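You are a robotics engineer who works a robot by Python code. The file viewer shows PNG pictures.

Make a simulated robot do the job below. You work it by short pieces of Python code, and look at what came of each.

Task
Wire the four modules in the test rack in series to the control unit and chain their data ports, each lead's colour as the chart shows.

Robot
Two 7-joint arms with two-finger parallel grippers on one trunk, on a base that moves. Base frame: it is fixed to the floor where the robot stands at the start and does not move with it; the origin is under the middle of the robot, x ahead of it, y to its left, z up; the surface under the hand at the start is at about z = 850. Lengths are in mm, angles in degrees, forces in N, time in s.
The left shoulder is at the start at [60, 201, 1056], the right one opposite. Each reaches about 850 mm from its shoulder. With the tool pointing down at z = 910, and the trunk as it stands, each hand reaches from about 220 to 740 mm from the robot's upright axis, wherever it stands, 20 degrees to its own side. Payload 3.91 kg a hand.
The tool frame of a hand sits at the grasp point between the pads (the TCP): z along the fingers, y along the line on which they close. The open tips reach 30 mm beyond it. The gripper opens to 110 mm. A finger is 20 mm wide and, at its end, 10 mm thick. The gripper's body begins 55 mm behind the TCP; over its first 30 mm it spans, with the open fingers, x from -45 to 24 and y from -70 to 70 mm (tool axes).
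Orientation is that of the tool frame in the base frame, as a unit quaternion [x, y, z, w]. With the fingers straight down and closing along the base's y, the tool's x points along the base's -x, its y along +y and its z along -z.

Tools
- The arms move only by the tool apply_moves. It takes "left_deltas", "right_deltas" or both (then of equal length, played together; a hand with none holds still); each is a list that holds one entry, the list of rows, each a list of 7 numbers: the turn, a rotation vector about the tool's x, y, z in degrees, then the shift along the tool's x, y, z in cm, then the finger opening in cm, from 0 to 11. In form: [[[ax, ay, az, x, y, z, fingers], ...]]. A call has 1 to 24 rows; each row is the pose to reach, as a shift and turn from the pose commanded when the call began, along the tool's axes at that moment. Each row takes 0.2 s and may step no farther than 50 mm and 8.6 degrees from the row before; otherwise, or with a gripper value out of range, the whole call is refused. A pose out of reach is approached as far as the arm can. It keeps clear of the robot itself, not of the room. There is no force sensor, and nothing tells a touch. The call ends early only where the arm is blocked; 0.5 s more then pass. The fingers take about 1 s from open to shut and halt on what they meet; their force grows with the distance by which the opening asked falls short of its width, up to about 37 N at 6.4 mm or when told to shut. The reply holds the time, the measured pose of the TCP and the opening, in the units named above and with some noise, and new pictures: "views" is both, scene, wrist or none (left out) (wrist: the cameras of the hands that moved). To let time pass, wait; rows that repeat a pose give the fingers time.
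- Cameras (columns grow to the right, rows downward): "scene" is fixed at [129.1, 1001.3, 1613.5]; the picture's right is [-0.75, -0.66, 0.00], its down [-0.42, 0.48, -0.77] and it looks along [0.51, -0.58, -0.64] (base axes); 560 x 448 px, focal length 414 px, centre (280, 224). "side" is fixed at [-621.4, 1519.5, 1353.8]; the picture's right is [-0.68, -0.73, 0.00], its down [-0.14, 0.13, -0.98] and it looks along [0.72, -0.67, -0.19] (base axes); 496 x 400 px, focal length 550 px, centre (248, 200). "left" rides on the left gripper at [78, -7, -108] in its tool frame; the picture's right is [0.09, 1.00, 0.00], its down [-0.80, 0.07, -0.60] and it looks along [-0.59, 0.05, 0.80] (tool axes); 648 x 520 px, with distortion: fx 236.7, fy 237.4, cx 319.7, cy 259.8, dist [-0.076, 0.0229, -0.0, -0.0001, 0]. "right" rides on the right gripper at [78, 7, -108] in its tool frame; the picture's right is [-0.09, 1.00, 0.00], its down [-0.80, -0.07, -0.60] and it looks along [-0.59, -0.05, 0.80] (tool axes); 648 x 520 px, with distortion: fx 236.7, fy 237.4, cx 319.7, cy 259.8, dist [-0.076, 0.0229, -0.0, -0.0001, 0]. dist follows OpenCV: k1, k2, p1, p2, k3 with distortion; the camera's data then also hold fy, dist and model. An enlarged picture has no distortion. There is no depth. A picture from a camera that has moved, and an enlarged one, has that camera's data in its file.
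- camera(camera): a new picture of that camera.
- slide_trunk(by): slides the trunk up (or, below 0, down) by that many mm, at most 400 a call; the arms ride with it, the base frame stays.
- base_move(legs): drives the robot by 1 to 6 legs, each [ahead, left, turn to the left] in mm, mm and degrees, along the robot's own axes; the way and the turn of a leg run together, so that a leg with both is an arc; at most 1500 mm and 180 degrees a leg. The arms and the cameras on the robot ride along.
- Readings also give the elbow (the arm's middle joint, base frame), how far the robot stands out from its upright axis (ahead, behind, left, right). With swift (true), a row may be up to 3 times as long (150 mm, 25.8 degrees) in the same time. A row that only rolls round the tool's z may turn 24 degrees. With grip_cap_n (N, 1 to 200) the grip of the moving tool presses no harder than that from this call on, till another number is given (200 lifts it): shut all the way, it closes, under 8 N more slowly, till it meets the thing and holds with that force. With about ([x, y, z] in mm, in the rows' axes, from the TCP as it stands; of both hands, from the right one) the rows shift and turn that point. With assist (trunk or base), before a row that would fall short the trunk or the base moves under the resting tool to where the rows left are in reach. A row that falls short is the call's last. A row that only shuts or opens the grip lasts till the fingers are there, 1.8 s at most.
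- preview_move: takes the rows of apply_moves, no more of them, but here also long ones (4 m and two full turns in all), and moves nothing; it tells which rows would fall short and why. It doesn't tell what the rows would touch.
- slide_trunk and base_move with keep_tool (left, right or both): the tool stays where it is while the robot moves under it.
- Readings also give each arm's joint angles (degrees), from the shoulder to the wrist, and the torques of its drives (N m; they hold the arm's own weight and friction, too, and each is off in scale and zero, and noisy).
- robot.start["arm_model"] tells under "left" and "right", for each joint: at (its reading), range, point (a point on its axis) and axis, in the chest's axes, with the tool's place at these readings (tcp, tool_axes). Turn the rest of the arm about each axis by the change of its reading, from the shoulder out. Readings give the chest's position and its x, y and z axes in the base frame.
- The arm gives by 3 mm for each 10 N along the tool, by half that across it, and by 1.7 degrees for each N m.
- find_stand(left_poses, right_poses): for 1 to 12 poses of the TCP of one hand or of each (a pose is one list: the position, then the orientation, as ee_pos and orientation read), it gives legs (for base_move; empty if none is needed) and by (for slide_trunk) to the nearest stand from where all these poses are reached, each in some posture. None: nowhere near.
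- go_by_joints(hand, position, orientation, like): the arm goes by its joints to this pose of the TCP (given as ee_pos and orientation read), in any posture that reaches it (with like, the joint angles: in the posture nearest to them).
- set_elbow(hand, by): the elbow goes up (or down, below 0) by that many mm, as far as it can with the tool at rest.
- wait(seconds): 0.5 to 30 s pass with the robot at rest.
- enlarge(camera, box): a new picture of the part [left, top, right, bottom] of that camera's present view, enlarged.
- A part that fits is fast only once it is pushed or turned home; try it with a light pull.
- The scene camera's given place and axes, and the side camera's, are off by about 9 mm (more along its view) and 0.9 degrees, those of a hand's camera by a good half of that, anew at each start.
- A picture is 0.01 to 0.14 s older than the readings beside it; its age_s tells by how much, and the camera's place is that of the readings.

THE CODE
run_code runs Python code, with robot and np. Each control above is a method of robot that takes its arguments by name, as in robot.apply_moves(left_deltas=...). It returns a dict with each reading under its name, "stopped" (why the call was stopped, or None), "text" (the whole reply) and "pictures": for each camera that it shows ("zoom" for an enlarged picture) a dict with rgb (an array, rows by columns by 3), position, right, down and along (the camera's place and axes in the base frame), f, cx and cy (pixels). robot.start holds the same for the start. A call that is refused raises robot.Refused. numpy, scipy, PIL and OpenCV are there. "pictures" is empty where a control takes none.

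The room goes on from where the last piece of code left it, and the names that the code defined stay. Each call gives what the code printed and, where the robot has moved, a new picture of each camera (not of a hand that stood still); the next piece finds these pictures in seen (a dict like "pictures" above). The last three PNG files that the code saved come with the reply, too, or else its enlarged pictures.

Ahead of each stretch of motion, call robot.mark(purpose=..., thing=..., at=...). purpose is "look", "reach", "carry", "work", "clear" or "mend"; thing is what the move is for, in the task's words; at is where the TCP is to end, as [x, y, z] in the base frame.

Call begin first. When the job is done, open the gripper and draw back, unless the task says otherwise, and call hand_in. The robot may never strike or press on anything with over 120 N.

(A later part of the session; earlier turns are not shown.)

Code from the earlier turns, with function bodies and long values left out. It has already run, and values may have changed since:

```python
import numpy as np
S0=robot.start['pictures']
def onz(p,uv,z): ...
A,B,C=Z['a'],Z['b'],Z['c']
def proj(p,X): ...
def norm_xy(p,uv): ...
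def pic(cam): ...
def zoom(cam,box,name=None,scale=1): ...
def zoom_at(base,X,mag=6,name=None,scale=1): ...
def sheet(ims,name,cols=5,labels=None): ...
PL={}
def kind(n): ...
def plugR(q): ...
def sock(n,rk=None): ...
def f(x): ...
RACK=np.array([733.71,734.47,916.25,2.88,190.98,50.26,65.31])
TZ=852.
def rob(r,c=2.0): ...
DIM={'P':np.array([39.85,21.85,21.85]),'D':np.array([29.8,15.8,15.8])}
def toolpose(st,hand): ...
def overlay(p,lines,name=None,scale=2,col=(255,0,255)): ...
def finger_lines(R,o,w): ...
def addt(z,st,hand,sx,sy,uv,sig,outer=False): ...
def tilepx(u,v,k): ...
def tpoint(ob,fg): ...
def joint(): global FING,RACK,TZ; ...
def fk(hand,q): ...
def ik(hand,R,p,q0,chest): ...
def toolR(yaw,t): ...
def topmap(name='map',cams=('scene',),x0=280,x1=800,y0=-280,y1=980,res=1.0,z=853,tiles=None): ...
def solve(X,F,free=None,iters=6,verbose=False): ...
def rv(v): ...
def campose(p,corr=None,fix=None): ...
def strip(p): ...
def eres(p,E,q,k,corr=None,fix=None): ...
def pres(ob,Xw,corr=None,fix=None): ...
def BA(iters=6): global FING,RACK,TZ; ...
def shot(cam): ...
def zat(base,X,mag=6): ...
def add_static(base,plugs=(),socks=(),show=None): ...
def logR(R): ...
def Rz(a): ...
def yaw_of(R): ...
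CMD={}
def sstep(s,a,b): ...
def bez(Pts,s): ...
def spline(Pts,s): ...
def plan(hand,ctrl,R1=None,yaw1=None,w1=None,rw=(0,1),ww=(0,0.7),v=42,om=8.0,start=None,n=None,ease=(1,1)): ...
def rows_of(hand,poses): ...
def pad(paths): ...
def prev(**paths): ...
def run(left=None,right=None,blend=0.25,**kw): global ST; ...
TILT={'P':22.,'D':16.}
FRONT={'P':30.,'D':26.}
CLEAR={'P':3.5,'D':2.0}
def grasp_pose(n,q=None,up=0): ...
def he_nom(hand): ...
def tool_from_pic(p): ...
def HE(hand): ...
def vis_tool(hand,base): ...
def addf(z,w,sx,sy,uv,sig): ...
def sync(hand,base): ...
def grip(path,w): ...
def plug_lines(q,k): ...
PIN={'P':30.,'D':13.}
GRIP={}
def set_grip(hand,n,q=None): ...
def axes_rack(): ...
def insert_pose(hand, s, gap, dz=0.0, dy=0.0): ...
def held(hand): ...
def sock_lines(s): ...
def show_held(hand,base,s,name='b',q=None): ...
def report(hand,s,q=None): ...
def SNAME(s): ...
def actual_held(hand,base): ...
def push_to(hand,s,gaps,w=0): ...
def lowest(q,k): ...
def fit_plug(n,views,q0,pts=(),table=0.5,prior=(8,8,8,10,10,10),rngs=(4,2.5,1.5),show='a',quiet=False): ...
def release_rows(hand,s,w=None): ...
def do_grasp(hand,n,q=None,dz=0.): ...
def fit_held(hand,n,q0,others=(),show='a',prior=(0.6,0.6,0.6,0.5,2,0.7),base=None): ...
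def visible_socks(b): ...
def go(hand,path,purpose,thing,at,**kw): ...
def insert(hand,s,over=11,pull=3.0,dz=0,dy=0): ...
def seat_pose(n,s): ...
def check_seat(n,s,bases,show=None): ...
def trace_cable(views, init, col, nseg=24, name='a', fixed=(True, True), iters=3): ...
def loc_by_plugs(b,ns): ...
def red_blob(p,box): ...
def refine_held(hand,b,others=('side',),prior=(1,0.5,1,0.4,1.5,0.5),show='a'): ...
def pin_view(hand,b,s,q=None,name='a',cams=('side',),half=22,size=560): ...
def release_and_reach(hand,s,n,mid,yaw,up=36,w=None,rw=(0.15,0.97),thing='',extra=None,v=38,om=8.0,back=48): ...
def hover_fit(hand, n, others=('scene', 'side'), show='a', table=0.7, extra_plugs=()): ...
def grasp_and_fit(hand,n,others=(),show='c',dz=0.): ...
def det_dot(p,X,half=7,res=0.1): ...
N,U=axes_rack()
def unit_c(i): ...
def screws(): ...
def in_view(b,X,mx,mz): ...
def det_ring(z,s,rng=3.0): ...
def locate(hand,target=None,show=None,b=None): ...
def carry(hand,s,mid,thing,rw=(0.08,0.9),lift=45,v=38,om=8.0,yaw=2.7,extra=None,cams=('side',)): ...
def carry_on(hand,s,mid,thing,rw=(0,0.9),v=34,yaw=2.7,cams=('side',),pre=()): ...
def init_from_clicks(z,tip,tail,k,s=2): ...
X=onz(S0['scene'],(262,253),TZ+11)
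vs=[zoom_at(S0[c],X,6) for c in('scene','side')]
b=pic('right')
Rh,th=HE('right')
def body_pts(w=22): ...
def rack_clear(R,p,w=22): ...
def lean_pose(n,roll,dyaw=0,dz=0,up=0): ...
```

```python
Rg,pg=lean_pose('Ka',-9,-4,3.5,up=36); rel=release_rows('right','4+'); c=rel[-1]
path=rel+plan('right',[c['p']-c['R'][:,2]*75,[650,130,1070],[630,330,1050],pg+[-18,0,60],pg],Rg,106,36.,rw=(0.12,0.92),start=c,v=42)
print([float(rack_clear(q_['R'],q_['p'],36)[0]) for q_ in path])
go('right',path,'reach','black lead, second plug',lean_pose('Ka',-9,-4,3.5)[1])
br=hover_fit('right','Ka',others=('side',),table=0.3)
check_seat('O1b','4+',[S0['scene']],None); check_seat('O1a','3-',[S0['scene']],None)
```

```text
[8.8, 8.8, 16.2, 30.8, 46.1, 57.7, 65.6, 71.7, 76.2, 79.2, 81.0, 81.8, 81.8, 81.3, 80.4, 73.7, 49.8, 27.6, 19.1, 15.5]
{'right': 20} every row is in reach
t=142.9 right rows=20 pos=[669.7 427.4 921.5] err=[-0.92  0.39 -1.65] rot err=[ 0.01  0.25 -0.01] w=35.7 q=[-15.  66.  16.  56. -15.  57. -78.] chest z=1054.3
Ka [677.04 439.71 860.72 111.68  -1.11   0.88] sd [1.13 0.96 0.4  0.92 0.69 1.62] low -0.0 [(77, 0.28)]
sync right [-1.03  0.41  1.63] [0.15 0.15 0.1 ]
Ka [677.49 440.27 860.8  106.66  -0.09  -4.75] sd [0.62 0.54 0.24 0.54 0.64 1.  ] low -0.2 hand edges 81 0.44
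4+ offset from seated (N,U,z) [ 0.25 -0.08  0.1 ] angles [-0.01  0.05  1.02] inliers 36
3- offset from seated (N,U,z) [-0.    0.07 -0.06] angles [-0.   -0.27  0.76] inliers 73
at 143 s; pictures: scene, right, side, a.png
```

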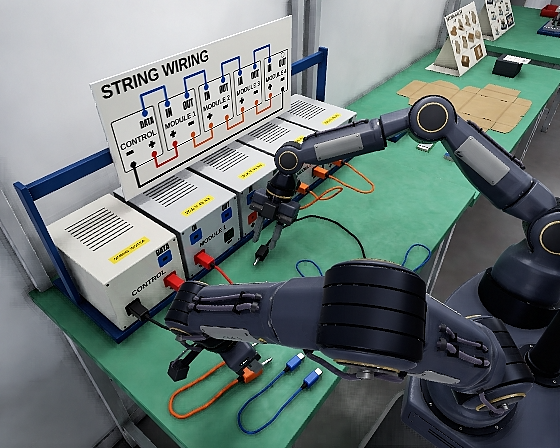

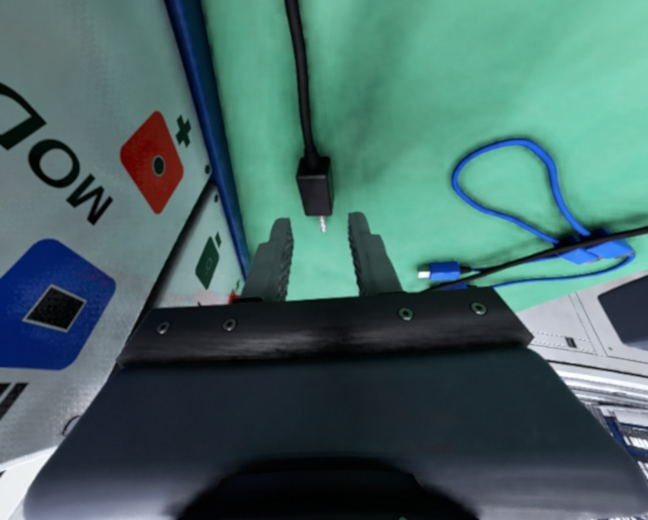

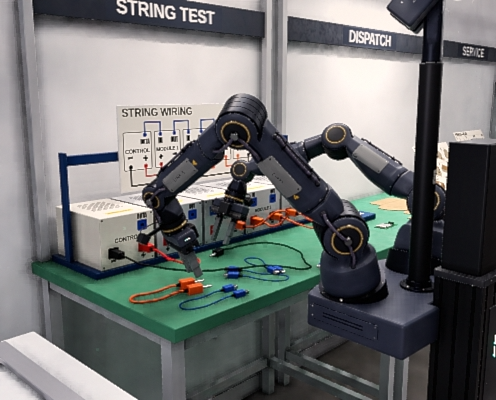

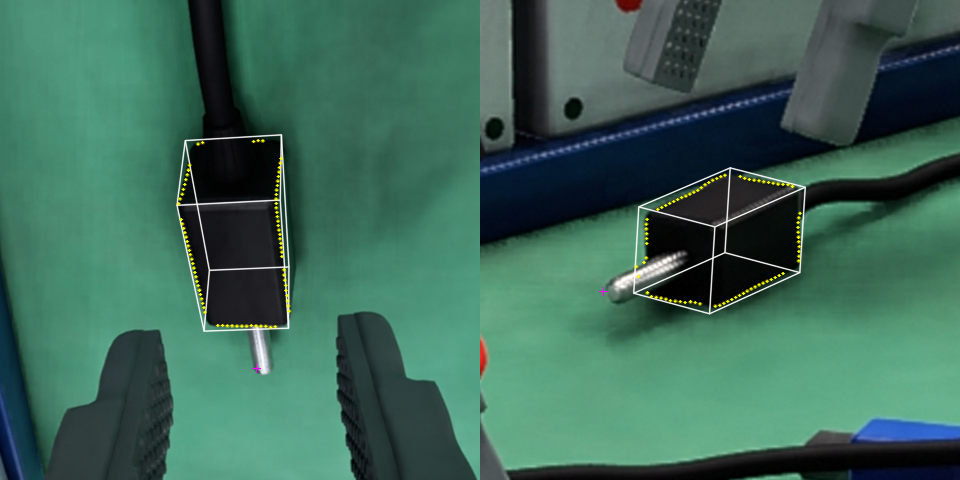

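```python
PL['Ka']=np.array([677.5,439.4,TZ+11,110,0,0]); br=locate('right'); sync('right',br)
Rg,pg=lean_pose('Ka',-9,-4,3.5); print(rack_clear(Rg,pg,36))
path=plan('right',[pg],Rg,v=13)
run(right=path+[path[-1]]+[dict(path[-1],w=0)],blend=0)
br=locate('right'); sync('right',br)
q0=np.r_[PL['Ka'][:2],TZ+12.4,106,0,-9]
L=plug_lines(q0,'P'); sheet([overlay(zat(br,q0[:3],5),L,scale=1.3),overlay(zoom_at(S0['side'],q0[:3],6),L,scale=3)[260:936,300:1140]],'a',2)
```

```text
right41 [-0.03  0.01 -0.04  0.44 -1.1  -1.33] sd [0.54 0.51 0.58] {'1-': 0.1, '2+': 0.2, 's1Rb': 0.1, 's2Lb': 0.1}
sync right [ 1.    0.14 -1.98] [ 0.03  0.02 -0.04]
(np.float64(9.8), np.float64(2.6))
t=145.0 right rows=7 pos=[677.3 429.  889.8] err=[1.18 0.48 2.2 ] rot err=[-0.3   0.   -0.07] w=20.8 q=[-14.  70.  16.  54. -16.  54. -80.] chest z=1054.4
right42 [ 0.02  0.01 -0.   -0.45  0.14 -1.3 ] sd [0.65 0.76 0.51] {'2+': 0.4, 's1Rb': 0.4, 's2Lb': 0.2}
sync right [ 1.1  -0.17  1.61] [-0.36 -0.03 -0.1 ]
at 145 s; pictures: scene, right, side, a.png
```

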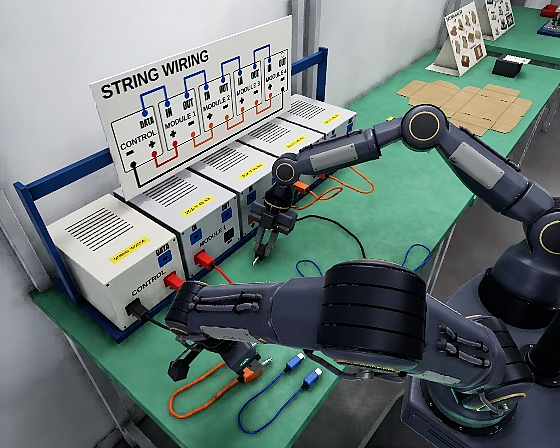

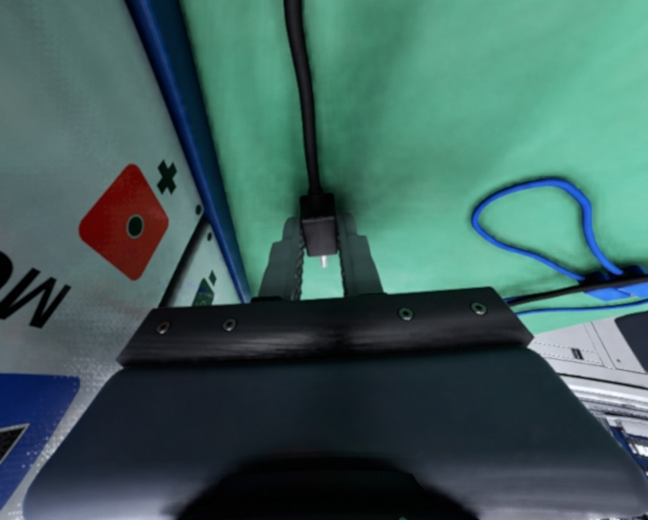

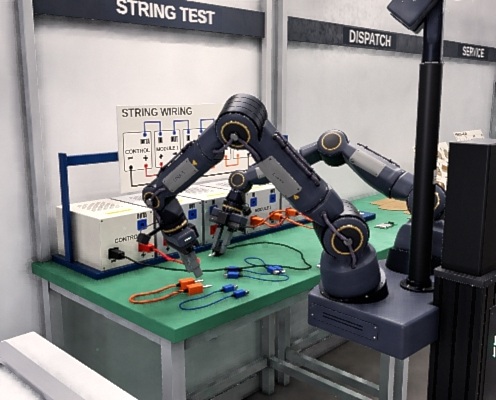

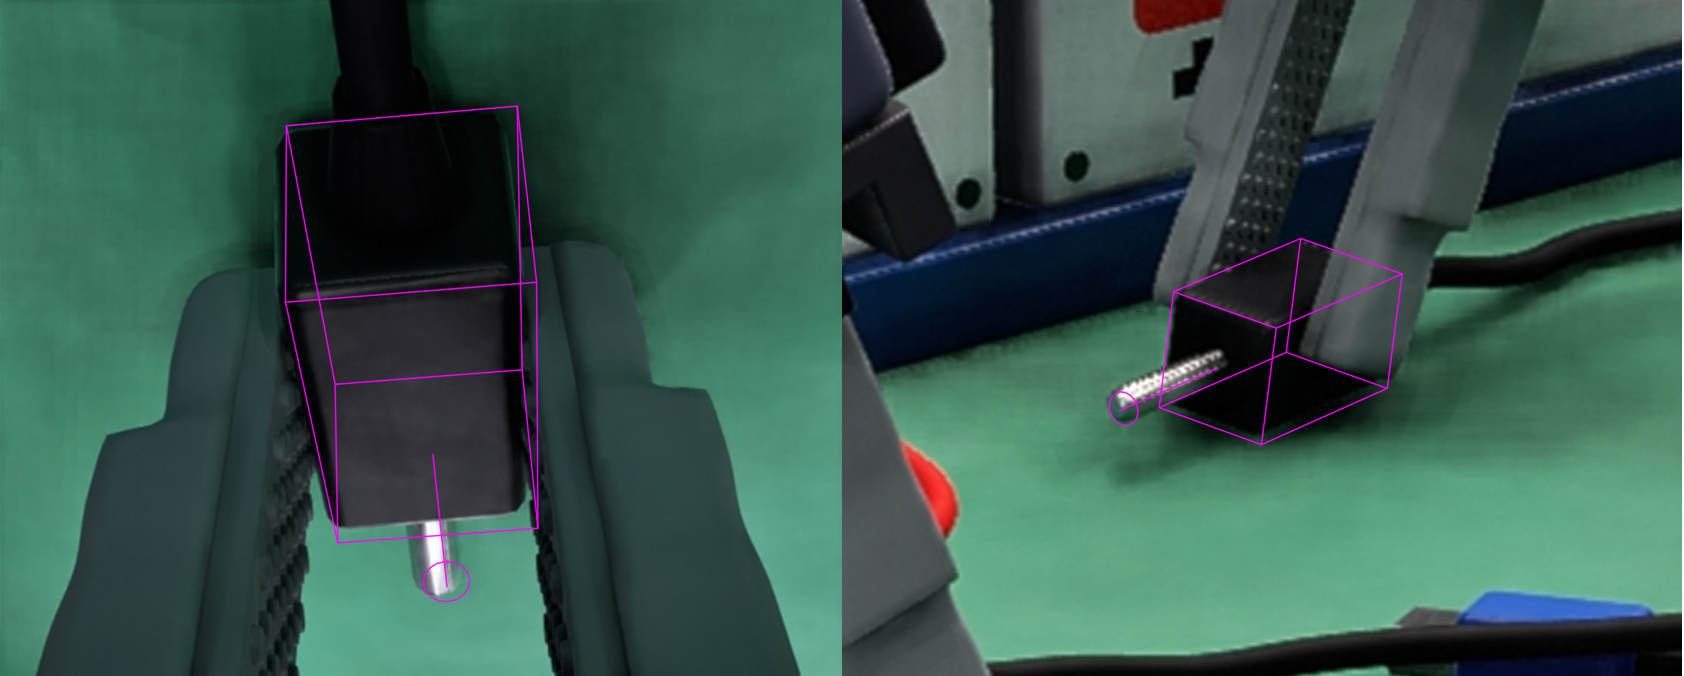

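```python
zh=zat(br,q0[:3],5); zs=zoom_at(S0['side'],q0[:3],6); c=CMD['right']; q0[:3]-=c['R'][:,1]*((q0[:3]-c['p'])@c['R'][:,1]); q0[4]=-1.5
q=fit_plug('Ka',[zh],q0,pts=[(zh,np.array([432,574])/1.3,47),(zs,np.array([(1127-842+300)/3,(398+260)/3]),47),(zs,np.array([(1220-842+300)/3,(360+260)/3]),20)],table=0,prior=(1,1,1,0.6,2,0.7),rngs=(2,1.2))
set_grip('right','Ka',q)
pts=[(229,481),(290,463),(350,436),(425,413),(490,385),(545,355),(620,332),(690,305),(745,275),(800,244),(880,215),(940,192),(995,173),(1035,183),(1060,210),(1030,242),(960,268),(890,295),(840,320),(770,340),(715,372),(650,410),(560,436),(480,473),(400,503),(340,522),(279,541)]
Pk=np.array([onz(A,(u/2,v/2),TZ+3) for u,v in pts]); print('black length',np.linalg.norm(np.diff(Pk,axis=0),axis=1).sum())
```

```text
Ka [678.96 438.15 861.8  105.44  -0.93  -9.05] sd [0.12 0.32 0.28 0.2  0.36 0.59] low -0.0 [(76, 0.38)]
grip [ 1.92 -0.06 29.09] [-0.12 -1.2  -0.66]
black length 1069.3325655065732
at 145 s; pictures: a.png
```

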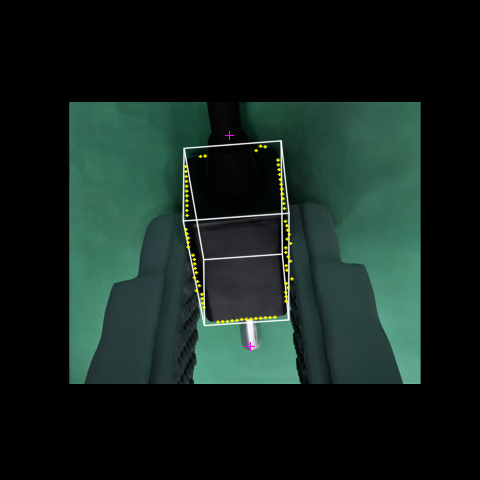

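```python
c=CMD['right']['p']; p1=np.array([585,300,1285.])
path=plan('right',[c+[-10,12,35],[635,510,965],[590,510,1120],[580,420,1270],p1],toolR(40,35),40,rw=(0.15,1),v=38)
print([float(rack_clear(q_['R'],q_['p'])[0]) for q_ in path])
go('right',path,'carry','black lead to module 4 minus',insert_pose('right','4-',0.4)[1])
zoom('side',[180,90,345,300],'a',2); zoom('scene',[240,120,450,300],'b',1.8);
```

```text
[13.3, 23.2, 36.0, 53.4, 82.0, 110.0, 126.7, 149.2, 174.8, 201.1, 225.9, 247.1, 263.5, 274.7, 279.6, 281.1]
{'right': 16} every row is in reach
t=148.6 right rows=16 pos=[ 583.5  296.5 1281.7] err=[-1.5 -3.5 -3.3] rot err=[ 0.04 -0.04 -0.01] w=20.8 q=[-32.  19.  -2.  67. -10.  69. -12.] chest z=1054.2
at 149 s; pictures: scene, right, side, a.png, b.png
```

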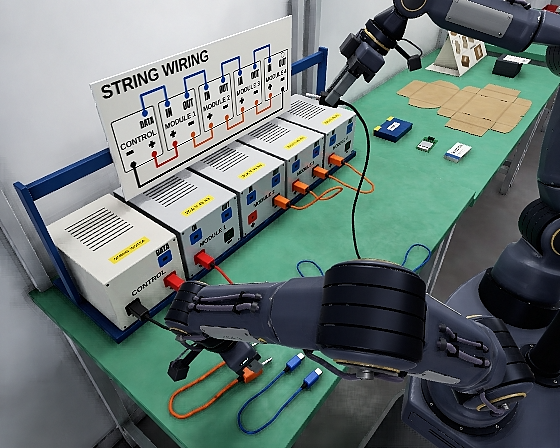

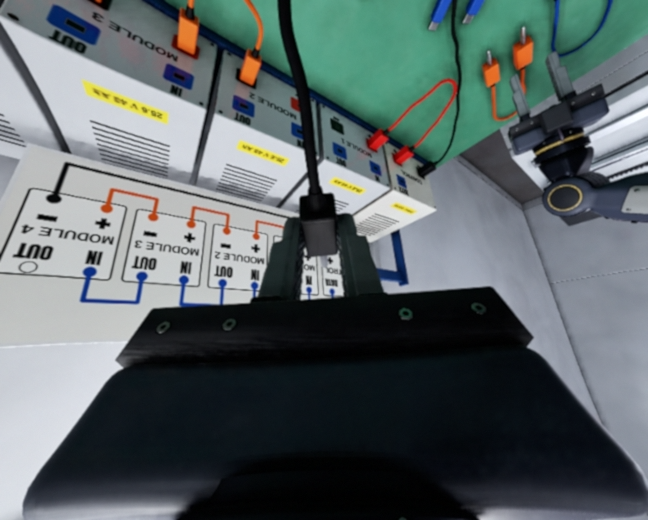

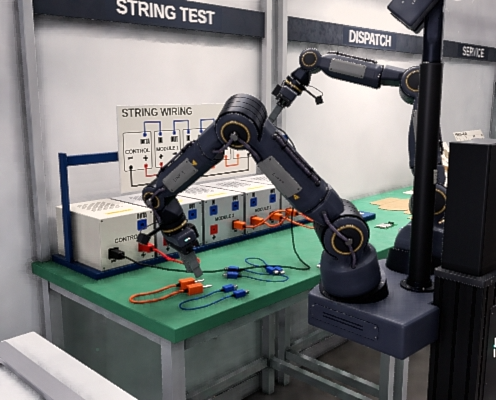

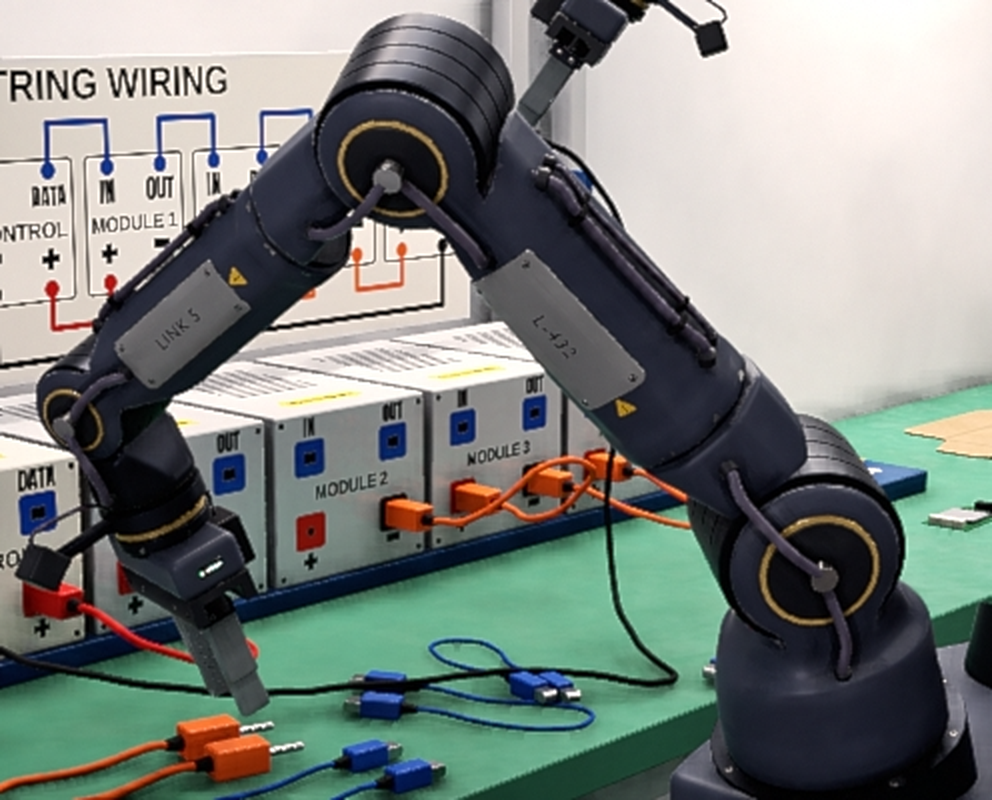

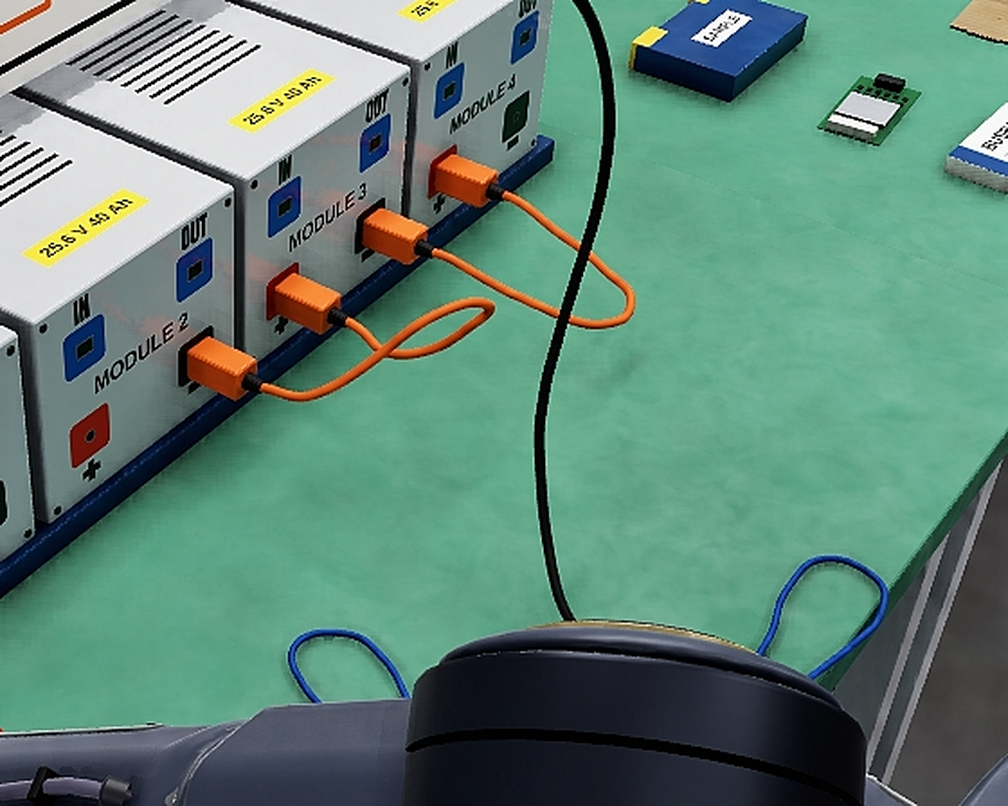

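```python
p1=np.array([612,-185,1290.])
path=plan('right',[[575,100,1310],[590,-80,1305],p1],toolR(-40,35),-40,v=36)
go('right',path,'carry','black lead to module 4 minus',insert_pose('right','4-',0.4)[1])
zoom('side',[120,170,345,310],'a',2.4); zoom('scene',[220,120,450,300],'b',1.8);
```

```text
{'right': 16} every row is in reach
t=152.5 right rows=16 pos=[ 612.6 -184.1 1288.9] err=[ 0.6  0.9 -1.1] rot err=[ 0.07 -0.47 -0.03] w=20.9 q=[  0.  22. -25.  41. -17.  76.  13.] chest z=1055.0
at 154 s; pictures: scene, right, side, a.png, b.png
```

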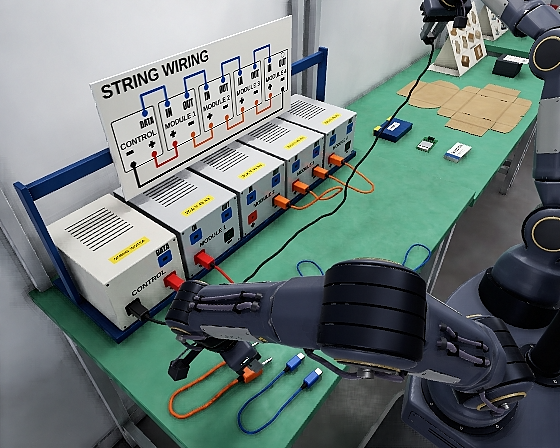

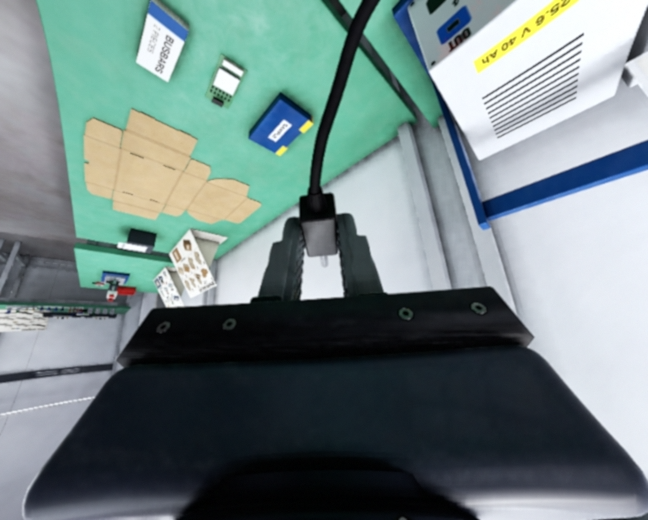

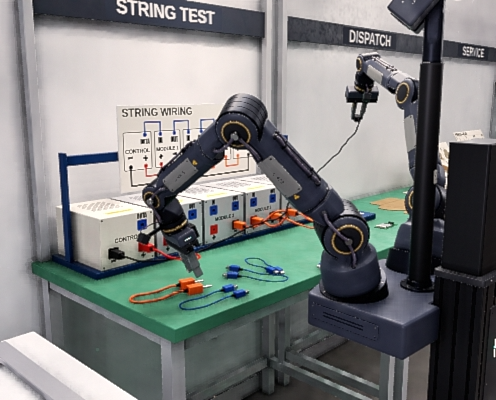

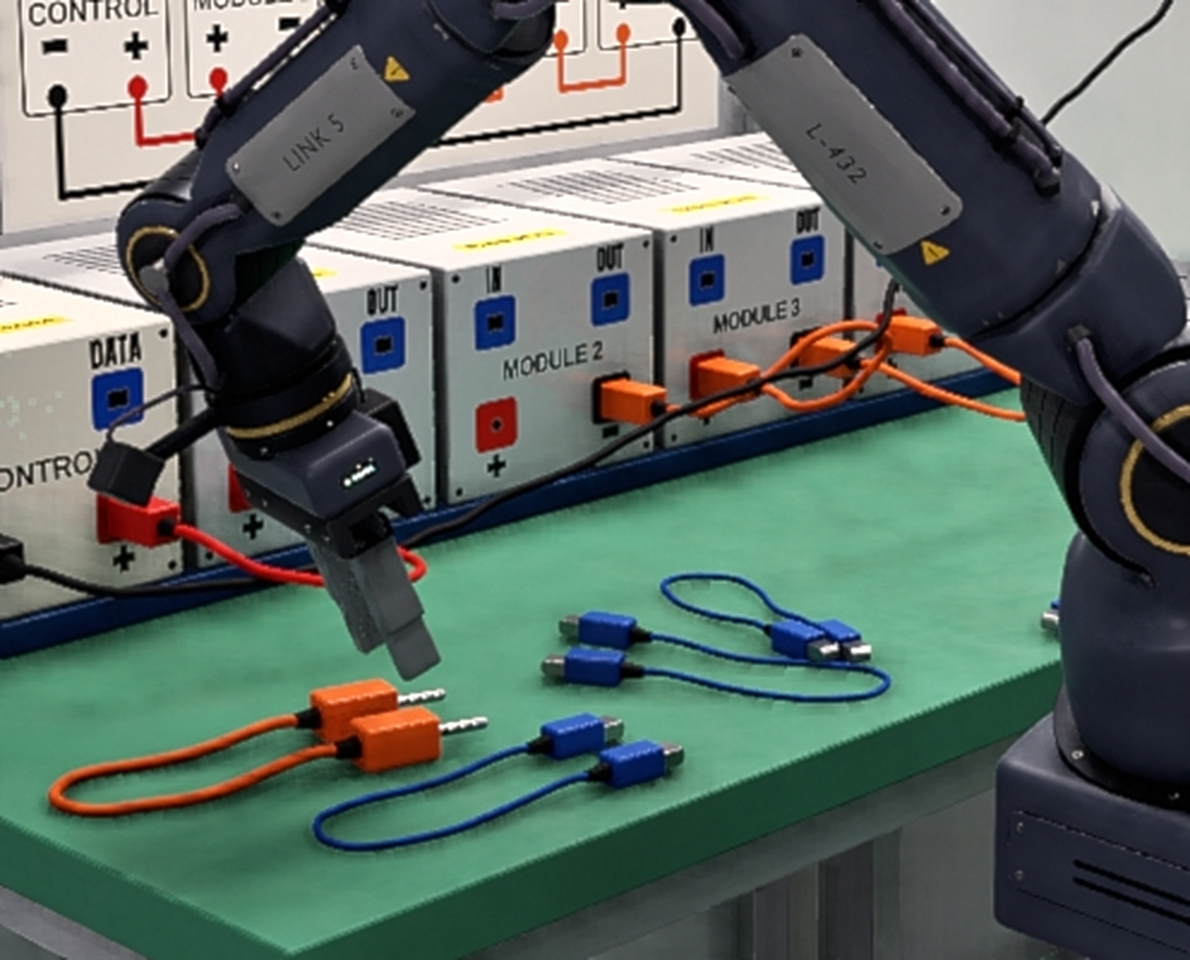

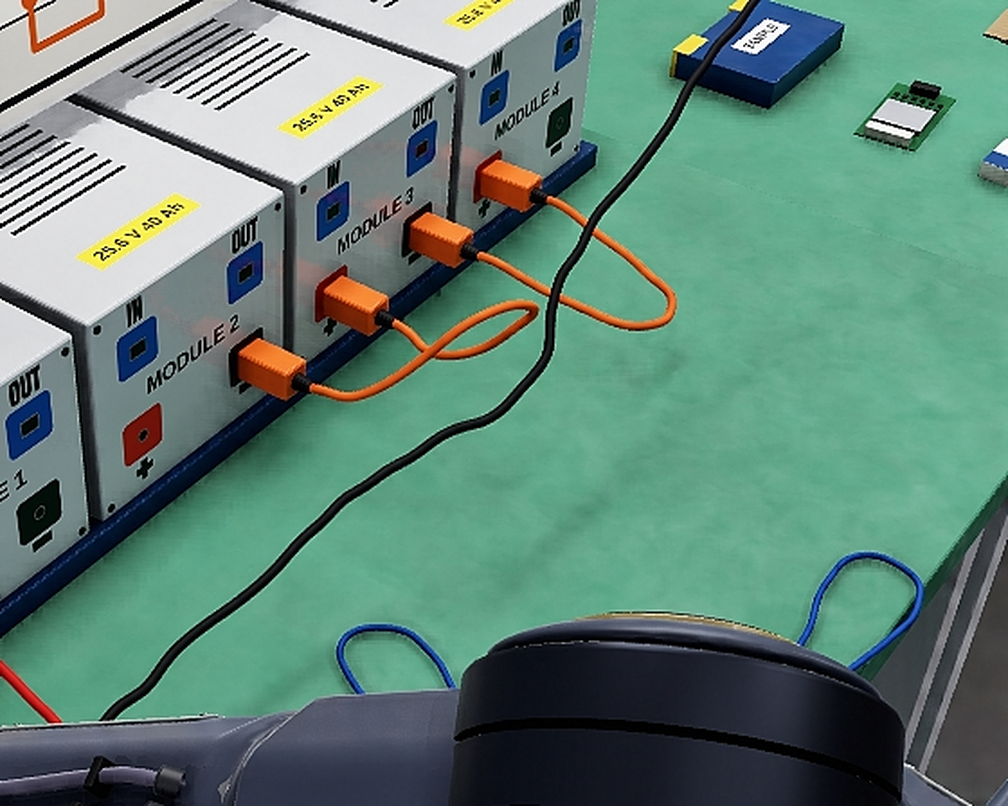

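```python
Ri,pi_=insert_pose('right','4-',38)
path=plan('right',[[592,-215,1190],[580,-232,1060],[590,-215,965],[630,-130,945],pi_-N*30+[0,0,2],pi_],Ri,2.7,rw=(0.1,0.92),v=34)
print([int(np.linalg.norm(q_['p']+q_['R']@(GRIP['right']['t']-GRIP['right']['R'][:,0]*32)-(sock('C-')-N*52))) for q_ in path]); print([float(rack_clear(q_['R'],q_['p'])[0]) for q_ in path])
go('right',path,'carry','black lead to module 4 minus',insert_pose('right','4-',0.4)[1])
br=locate('right','4-'); sync('right',br); report('right','4-'); show_held('right',br,'4-'); pin_view('right',br,'4-',cams=('side','scene'))
```

```text
[1010, 1009, 1008, 1008, 1008, 1007, 1006, 1003, 999, 989, 970, 943, 916, 890, 870, 862, 860]
[272.2, 253.7, 233.7, 213.9, 196.2, 181.9, 171.8, 166.6, 165.7, 162.4, 153.6, 140.4, 123.8, 102.2, 75.2, 53.4, 43.7]
{'right': 17} every row is in reach
t=157.7 right rows=17 pos=[704.7 -87.3 941.4] err=[-2.32 -0.45 -0.51] rot err=[-0.03 -0.07 -0.09] w=20.8 q=[ 13.  44. -13.  63.   0.  47. -28.] chest z=1053.3
right43 [-0.07  0.07  0.02 -1.36 -0.62 -1.74] sd [0.46 0.52 0.52] {'3O': 0.3, 's3Rb': 0.2, 'ring': 0.2}
sync right [-1.6  -0.04 -0.35] [ 0.03 -0.   -0.19]
tip (N,U,z) [-10.17  -0.26  -0.46] front [-40.17  -0.15  -0.47] ang [-0.22 -0.02  0.02]
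at 158 s; pictures: scene, right, side, b.png, a.png
```

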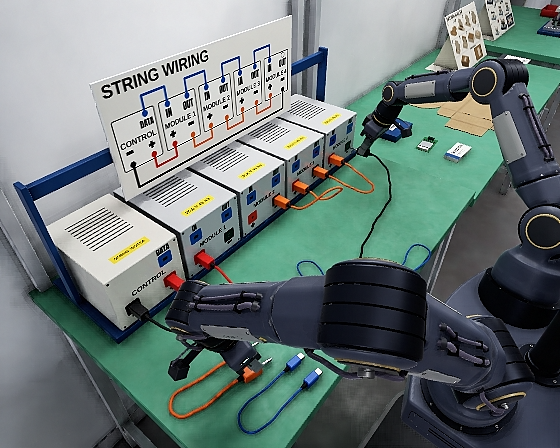

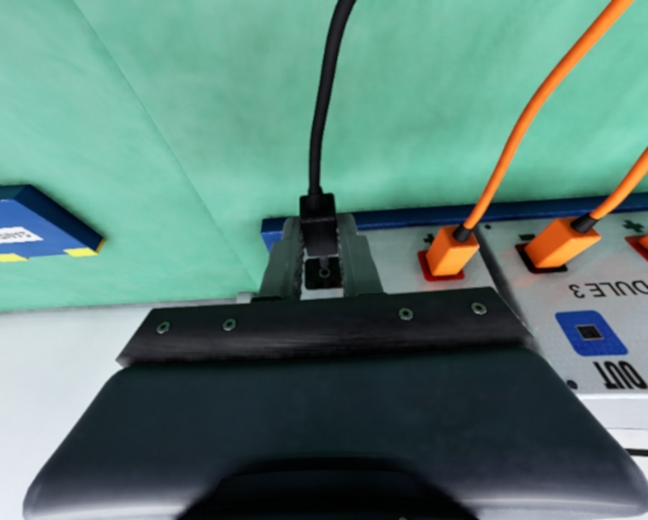

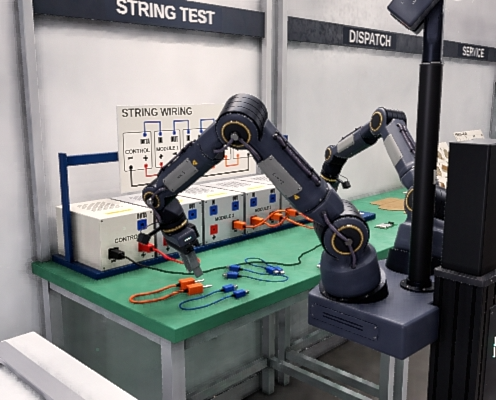

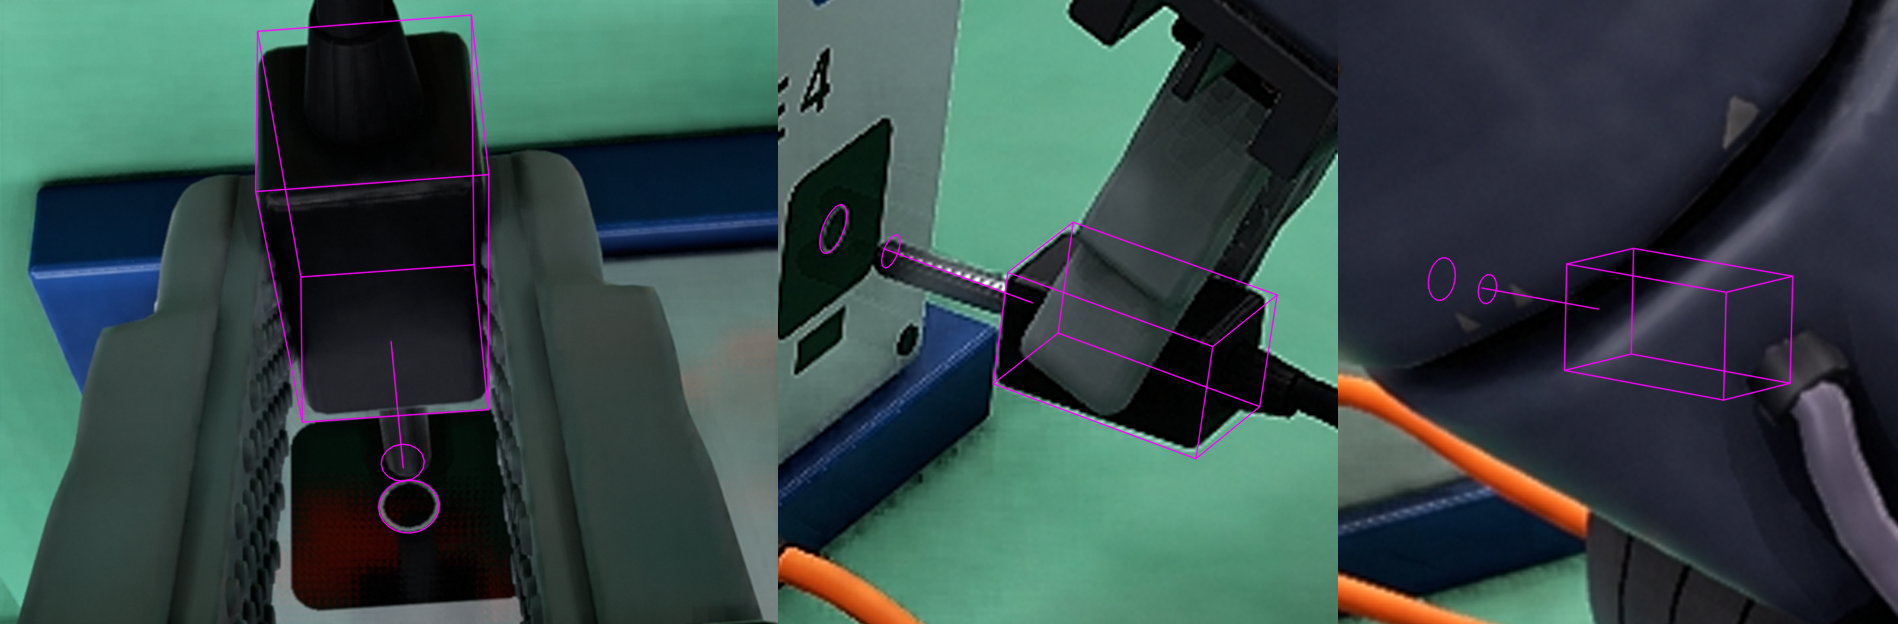

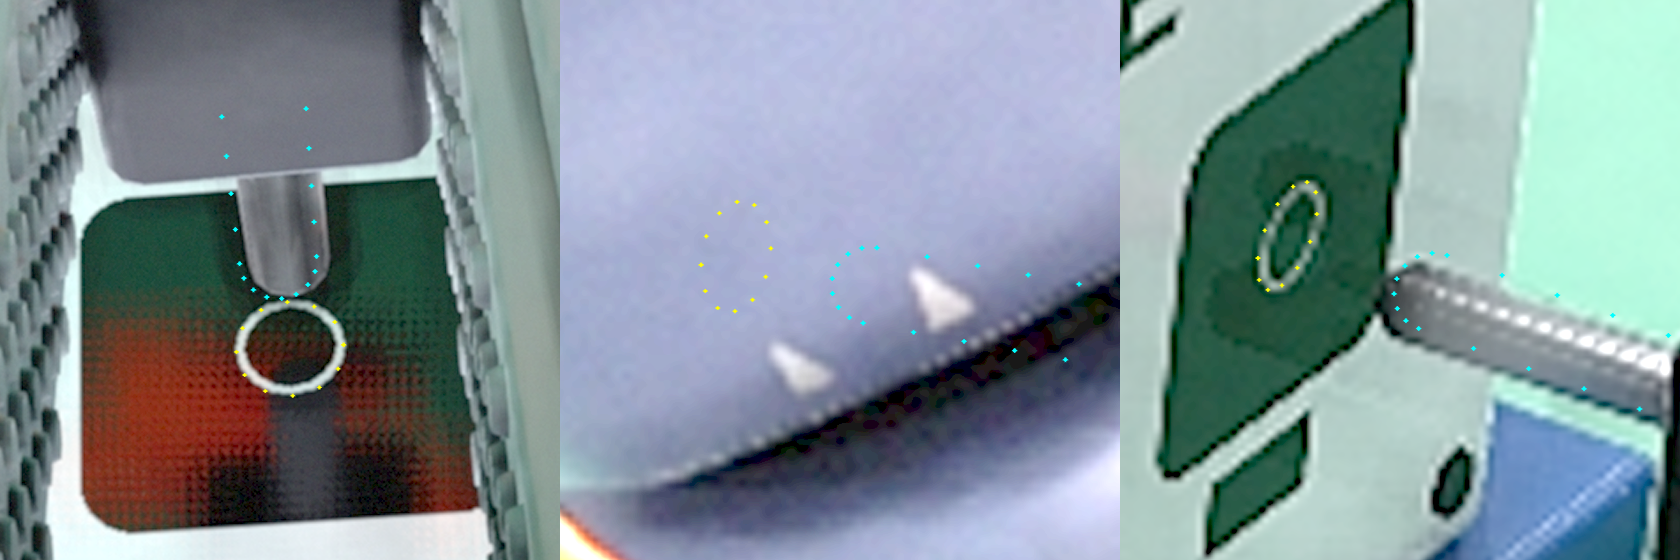

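```python
def tip_fix(hand,b,meas,scale=560/44,name='c',cams=('side','scene'),s=None):
    q=held(hand); n=GRIP[hand]['n']; k=kind(n); L=DIM[k][0]/2+PIN[k]; tip=q[:3]+plugR(q)[:,0]*L; A_=[];y=[]
    for cam,d in meas.items():
        z=dict(b if cam==hand else S0[cam]); z['dist']=None; Rc,o=campose(z); pxmm=z['f']/((tip-o)@Rc[:,2])
        J=np.array([(proj(z,tip+e)-proj(z,tip))/pxmm for e in np.eye(3)]).T; A_.append(J); y+=list(np.array(d)/scale)
    A_=np.vstack(A_+[np.diag([0.15,0.1,0.1])]); dlt=np.linalg.lstsq(A_,np.r_[y,0,0,0],rcond=None)[0]; dl=plugR(q).T@dlt; print('tip shift',dl)
    q2=q.copy(); q2[:3]+=plugR(q)@np.array([dl[0],0,dl[2]*0.2]); q2[3]+=np.degrees(dl[1]/L); q2[4]-=np.degrees(dl[2]*0.8/L); set_grip(hand,n,q2)
    if s: report(hand,s); pin_view(hand,b,s,name=name,cams=cams)
tip_fix('right',br,{'right':(9,-3),'scene':(-14,9)},s='4-',cams=('scene',))
br=insert('right','4-')
topmap('map')
```

```text
tip shift [ 0.74  0.72 -0.7 ]
grip [ 1.28 -0.07 29.48] [-0.13 -0.55  0.17]
tip (N,U,z) [-9.44  0.46 -1.15] front [-39.44   0.14  -0.83] ang [0.61 0.62 0.02]
t=160.2 right rows=11 pos=[744.5 -84.8 942.8] err=[3.58 0.31 0.85] rot err=[ 0.08 -0.23  0.06] w=20.8 q=[ 13.  51. -13.  52.   1.  51. -26.] chest z=1053.3
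torque change [-1.53  1.29  0.03  1.78  0.12  0.28  0.04]
right44 [0. 0. 0. 0. 0. 0.] sd [1.5 1.5 1.5] {}
tool vs cmd (N,U,z) [ 5.46 -0.21  1.34] [-0.05 -0.41  0.03]
tip (N,U,z) [32.66 -0.21  1.77] front [ 2.66 -0.23  1.55] ang [ 0.03 -0.41 -0.07]
at 160 s; pictures: scene, right, side, c.png, b.png, map.png
```

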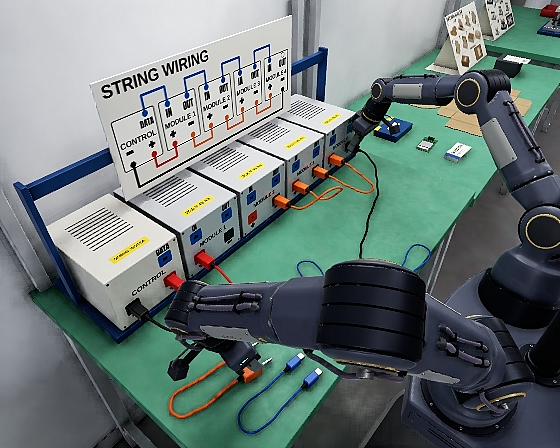

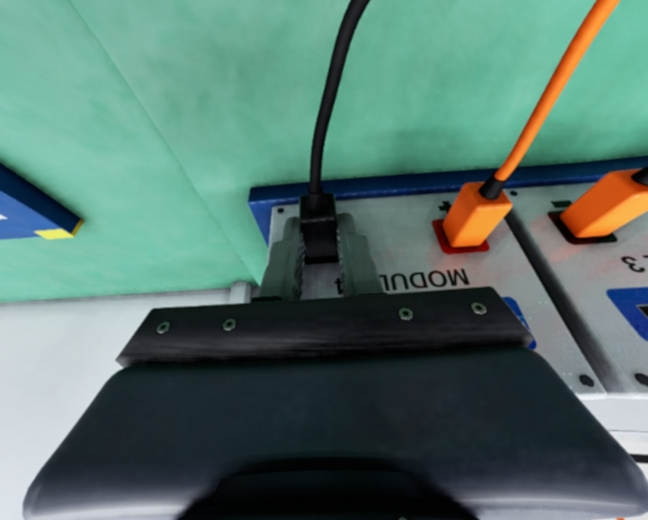

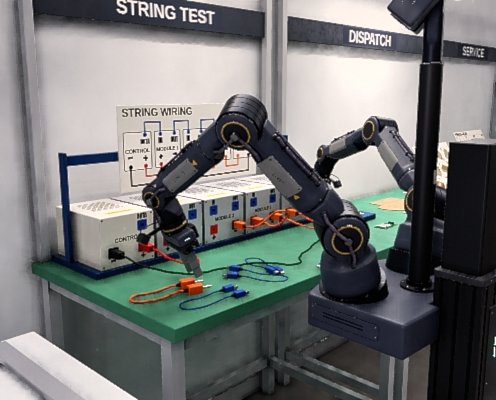

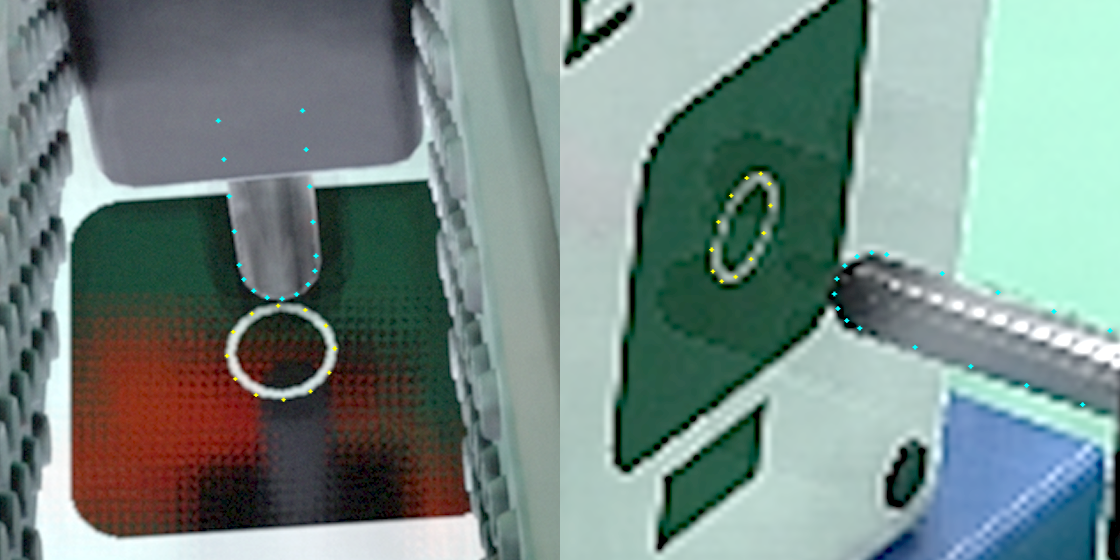

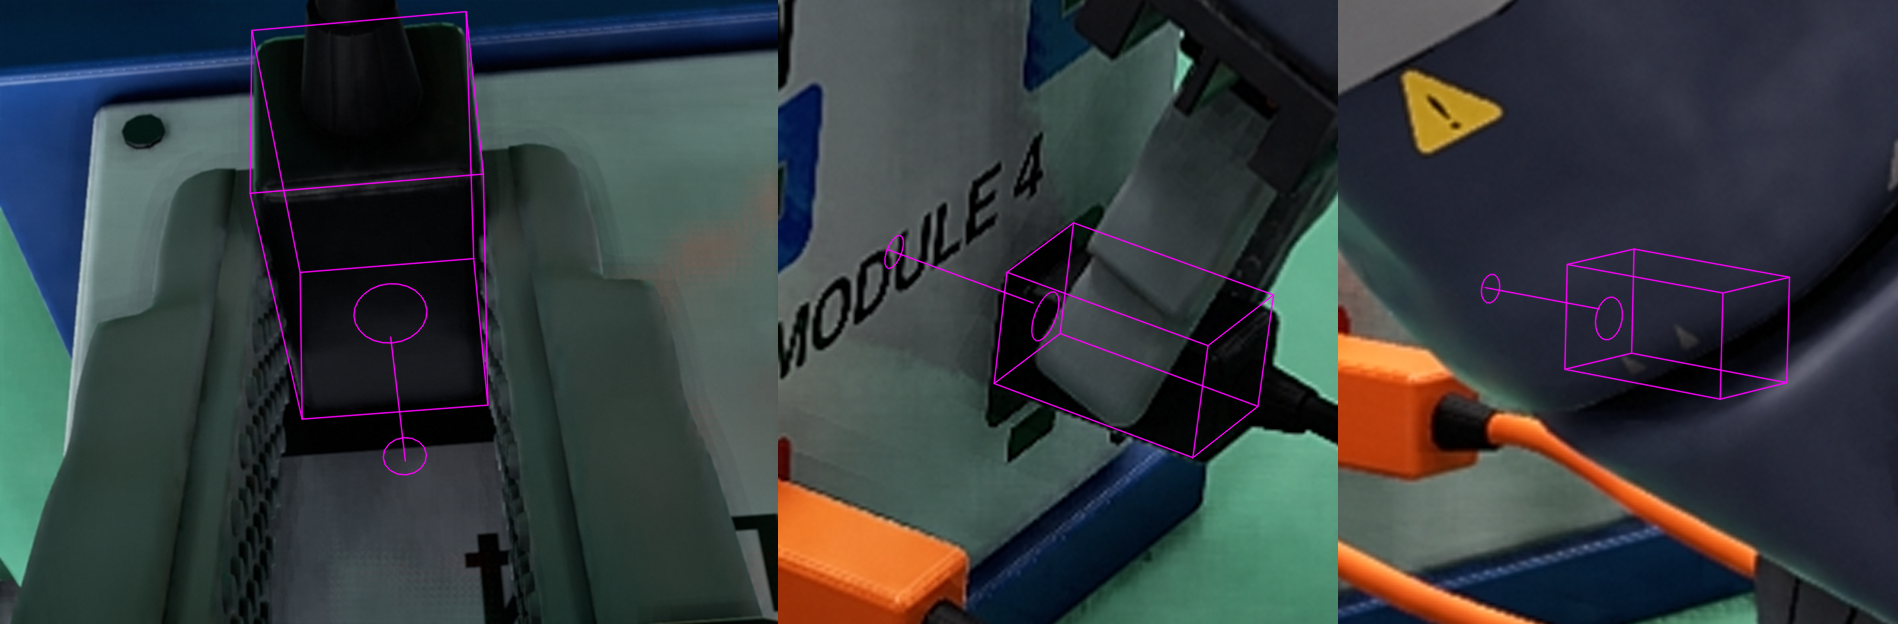

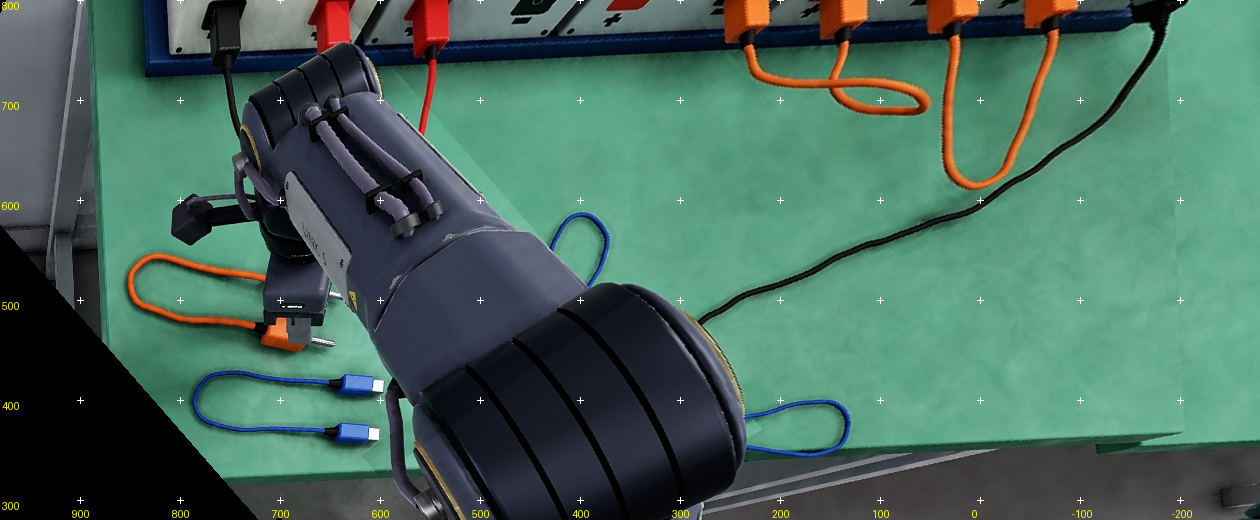

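```python
zoom('side',[195,232,325,310],'a',2.4); zoom('left',[240,190,480,330],'b',1.8);
```

```text
at 160 s; pictures: a.png, b.png
```

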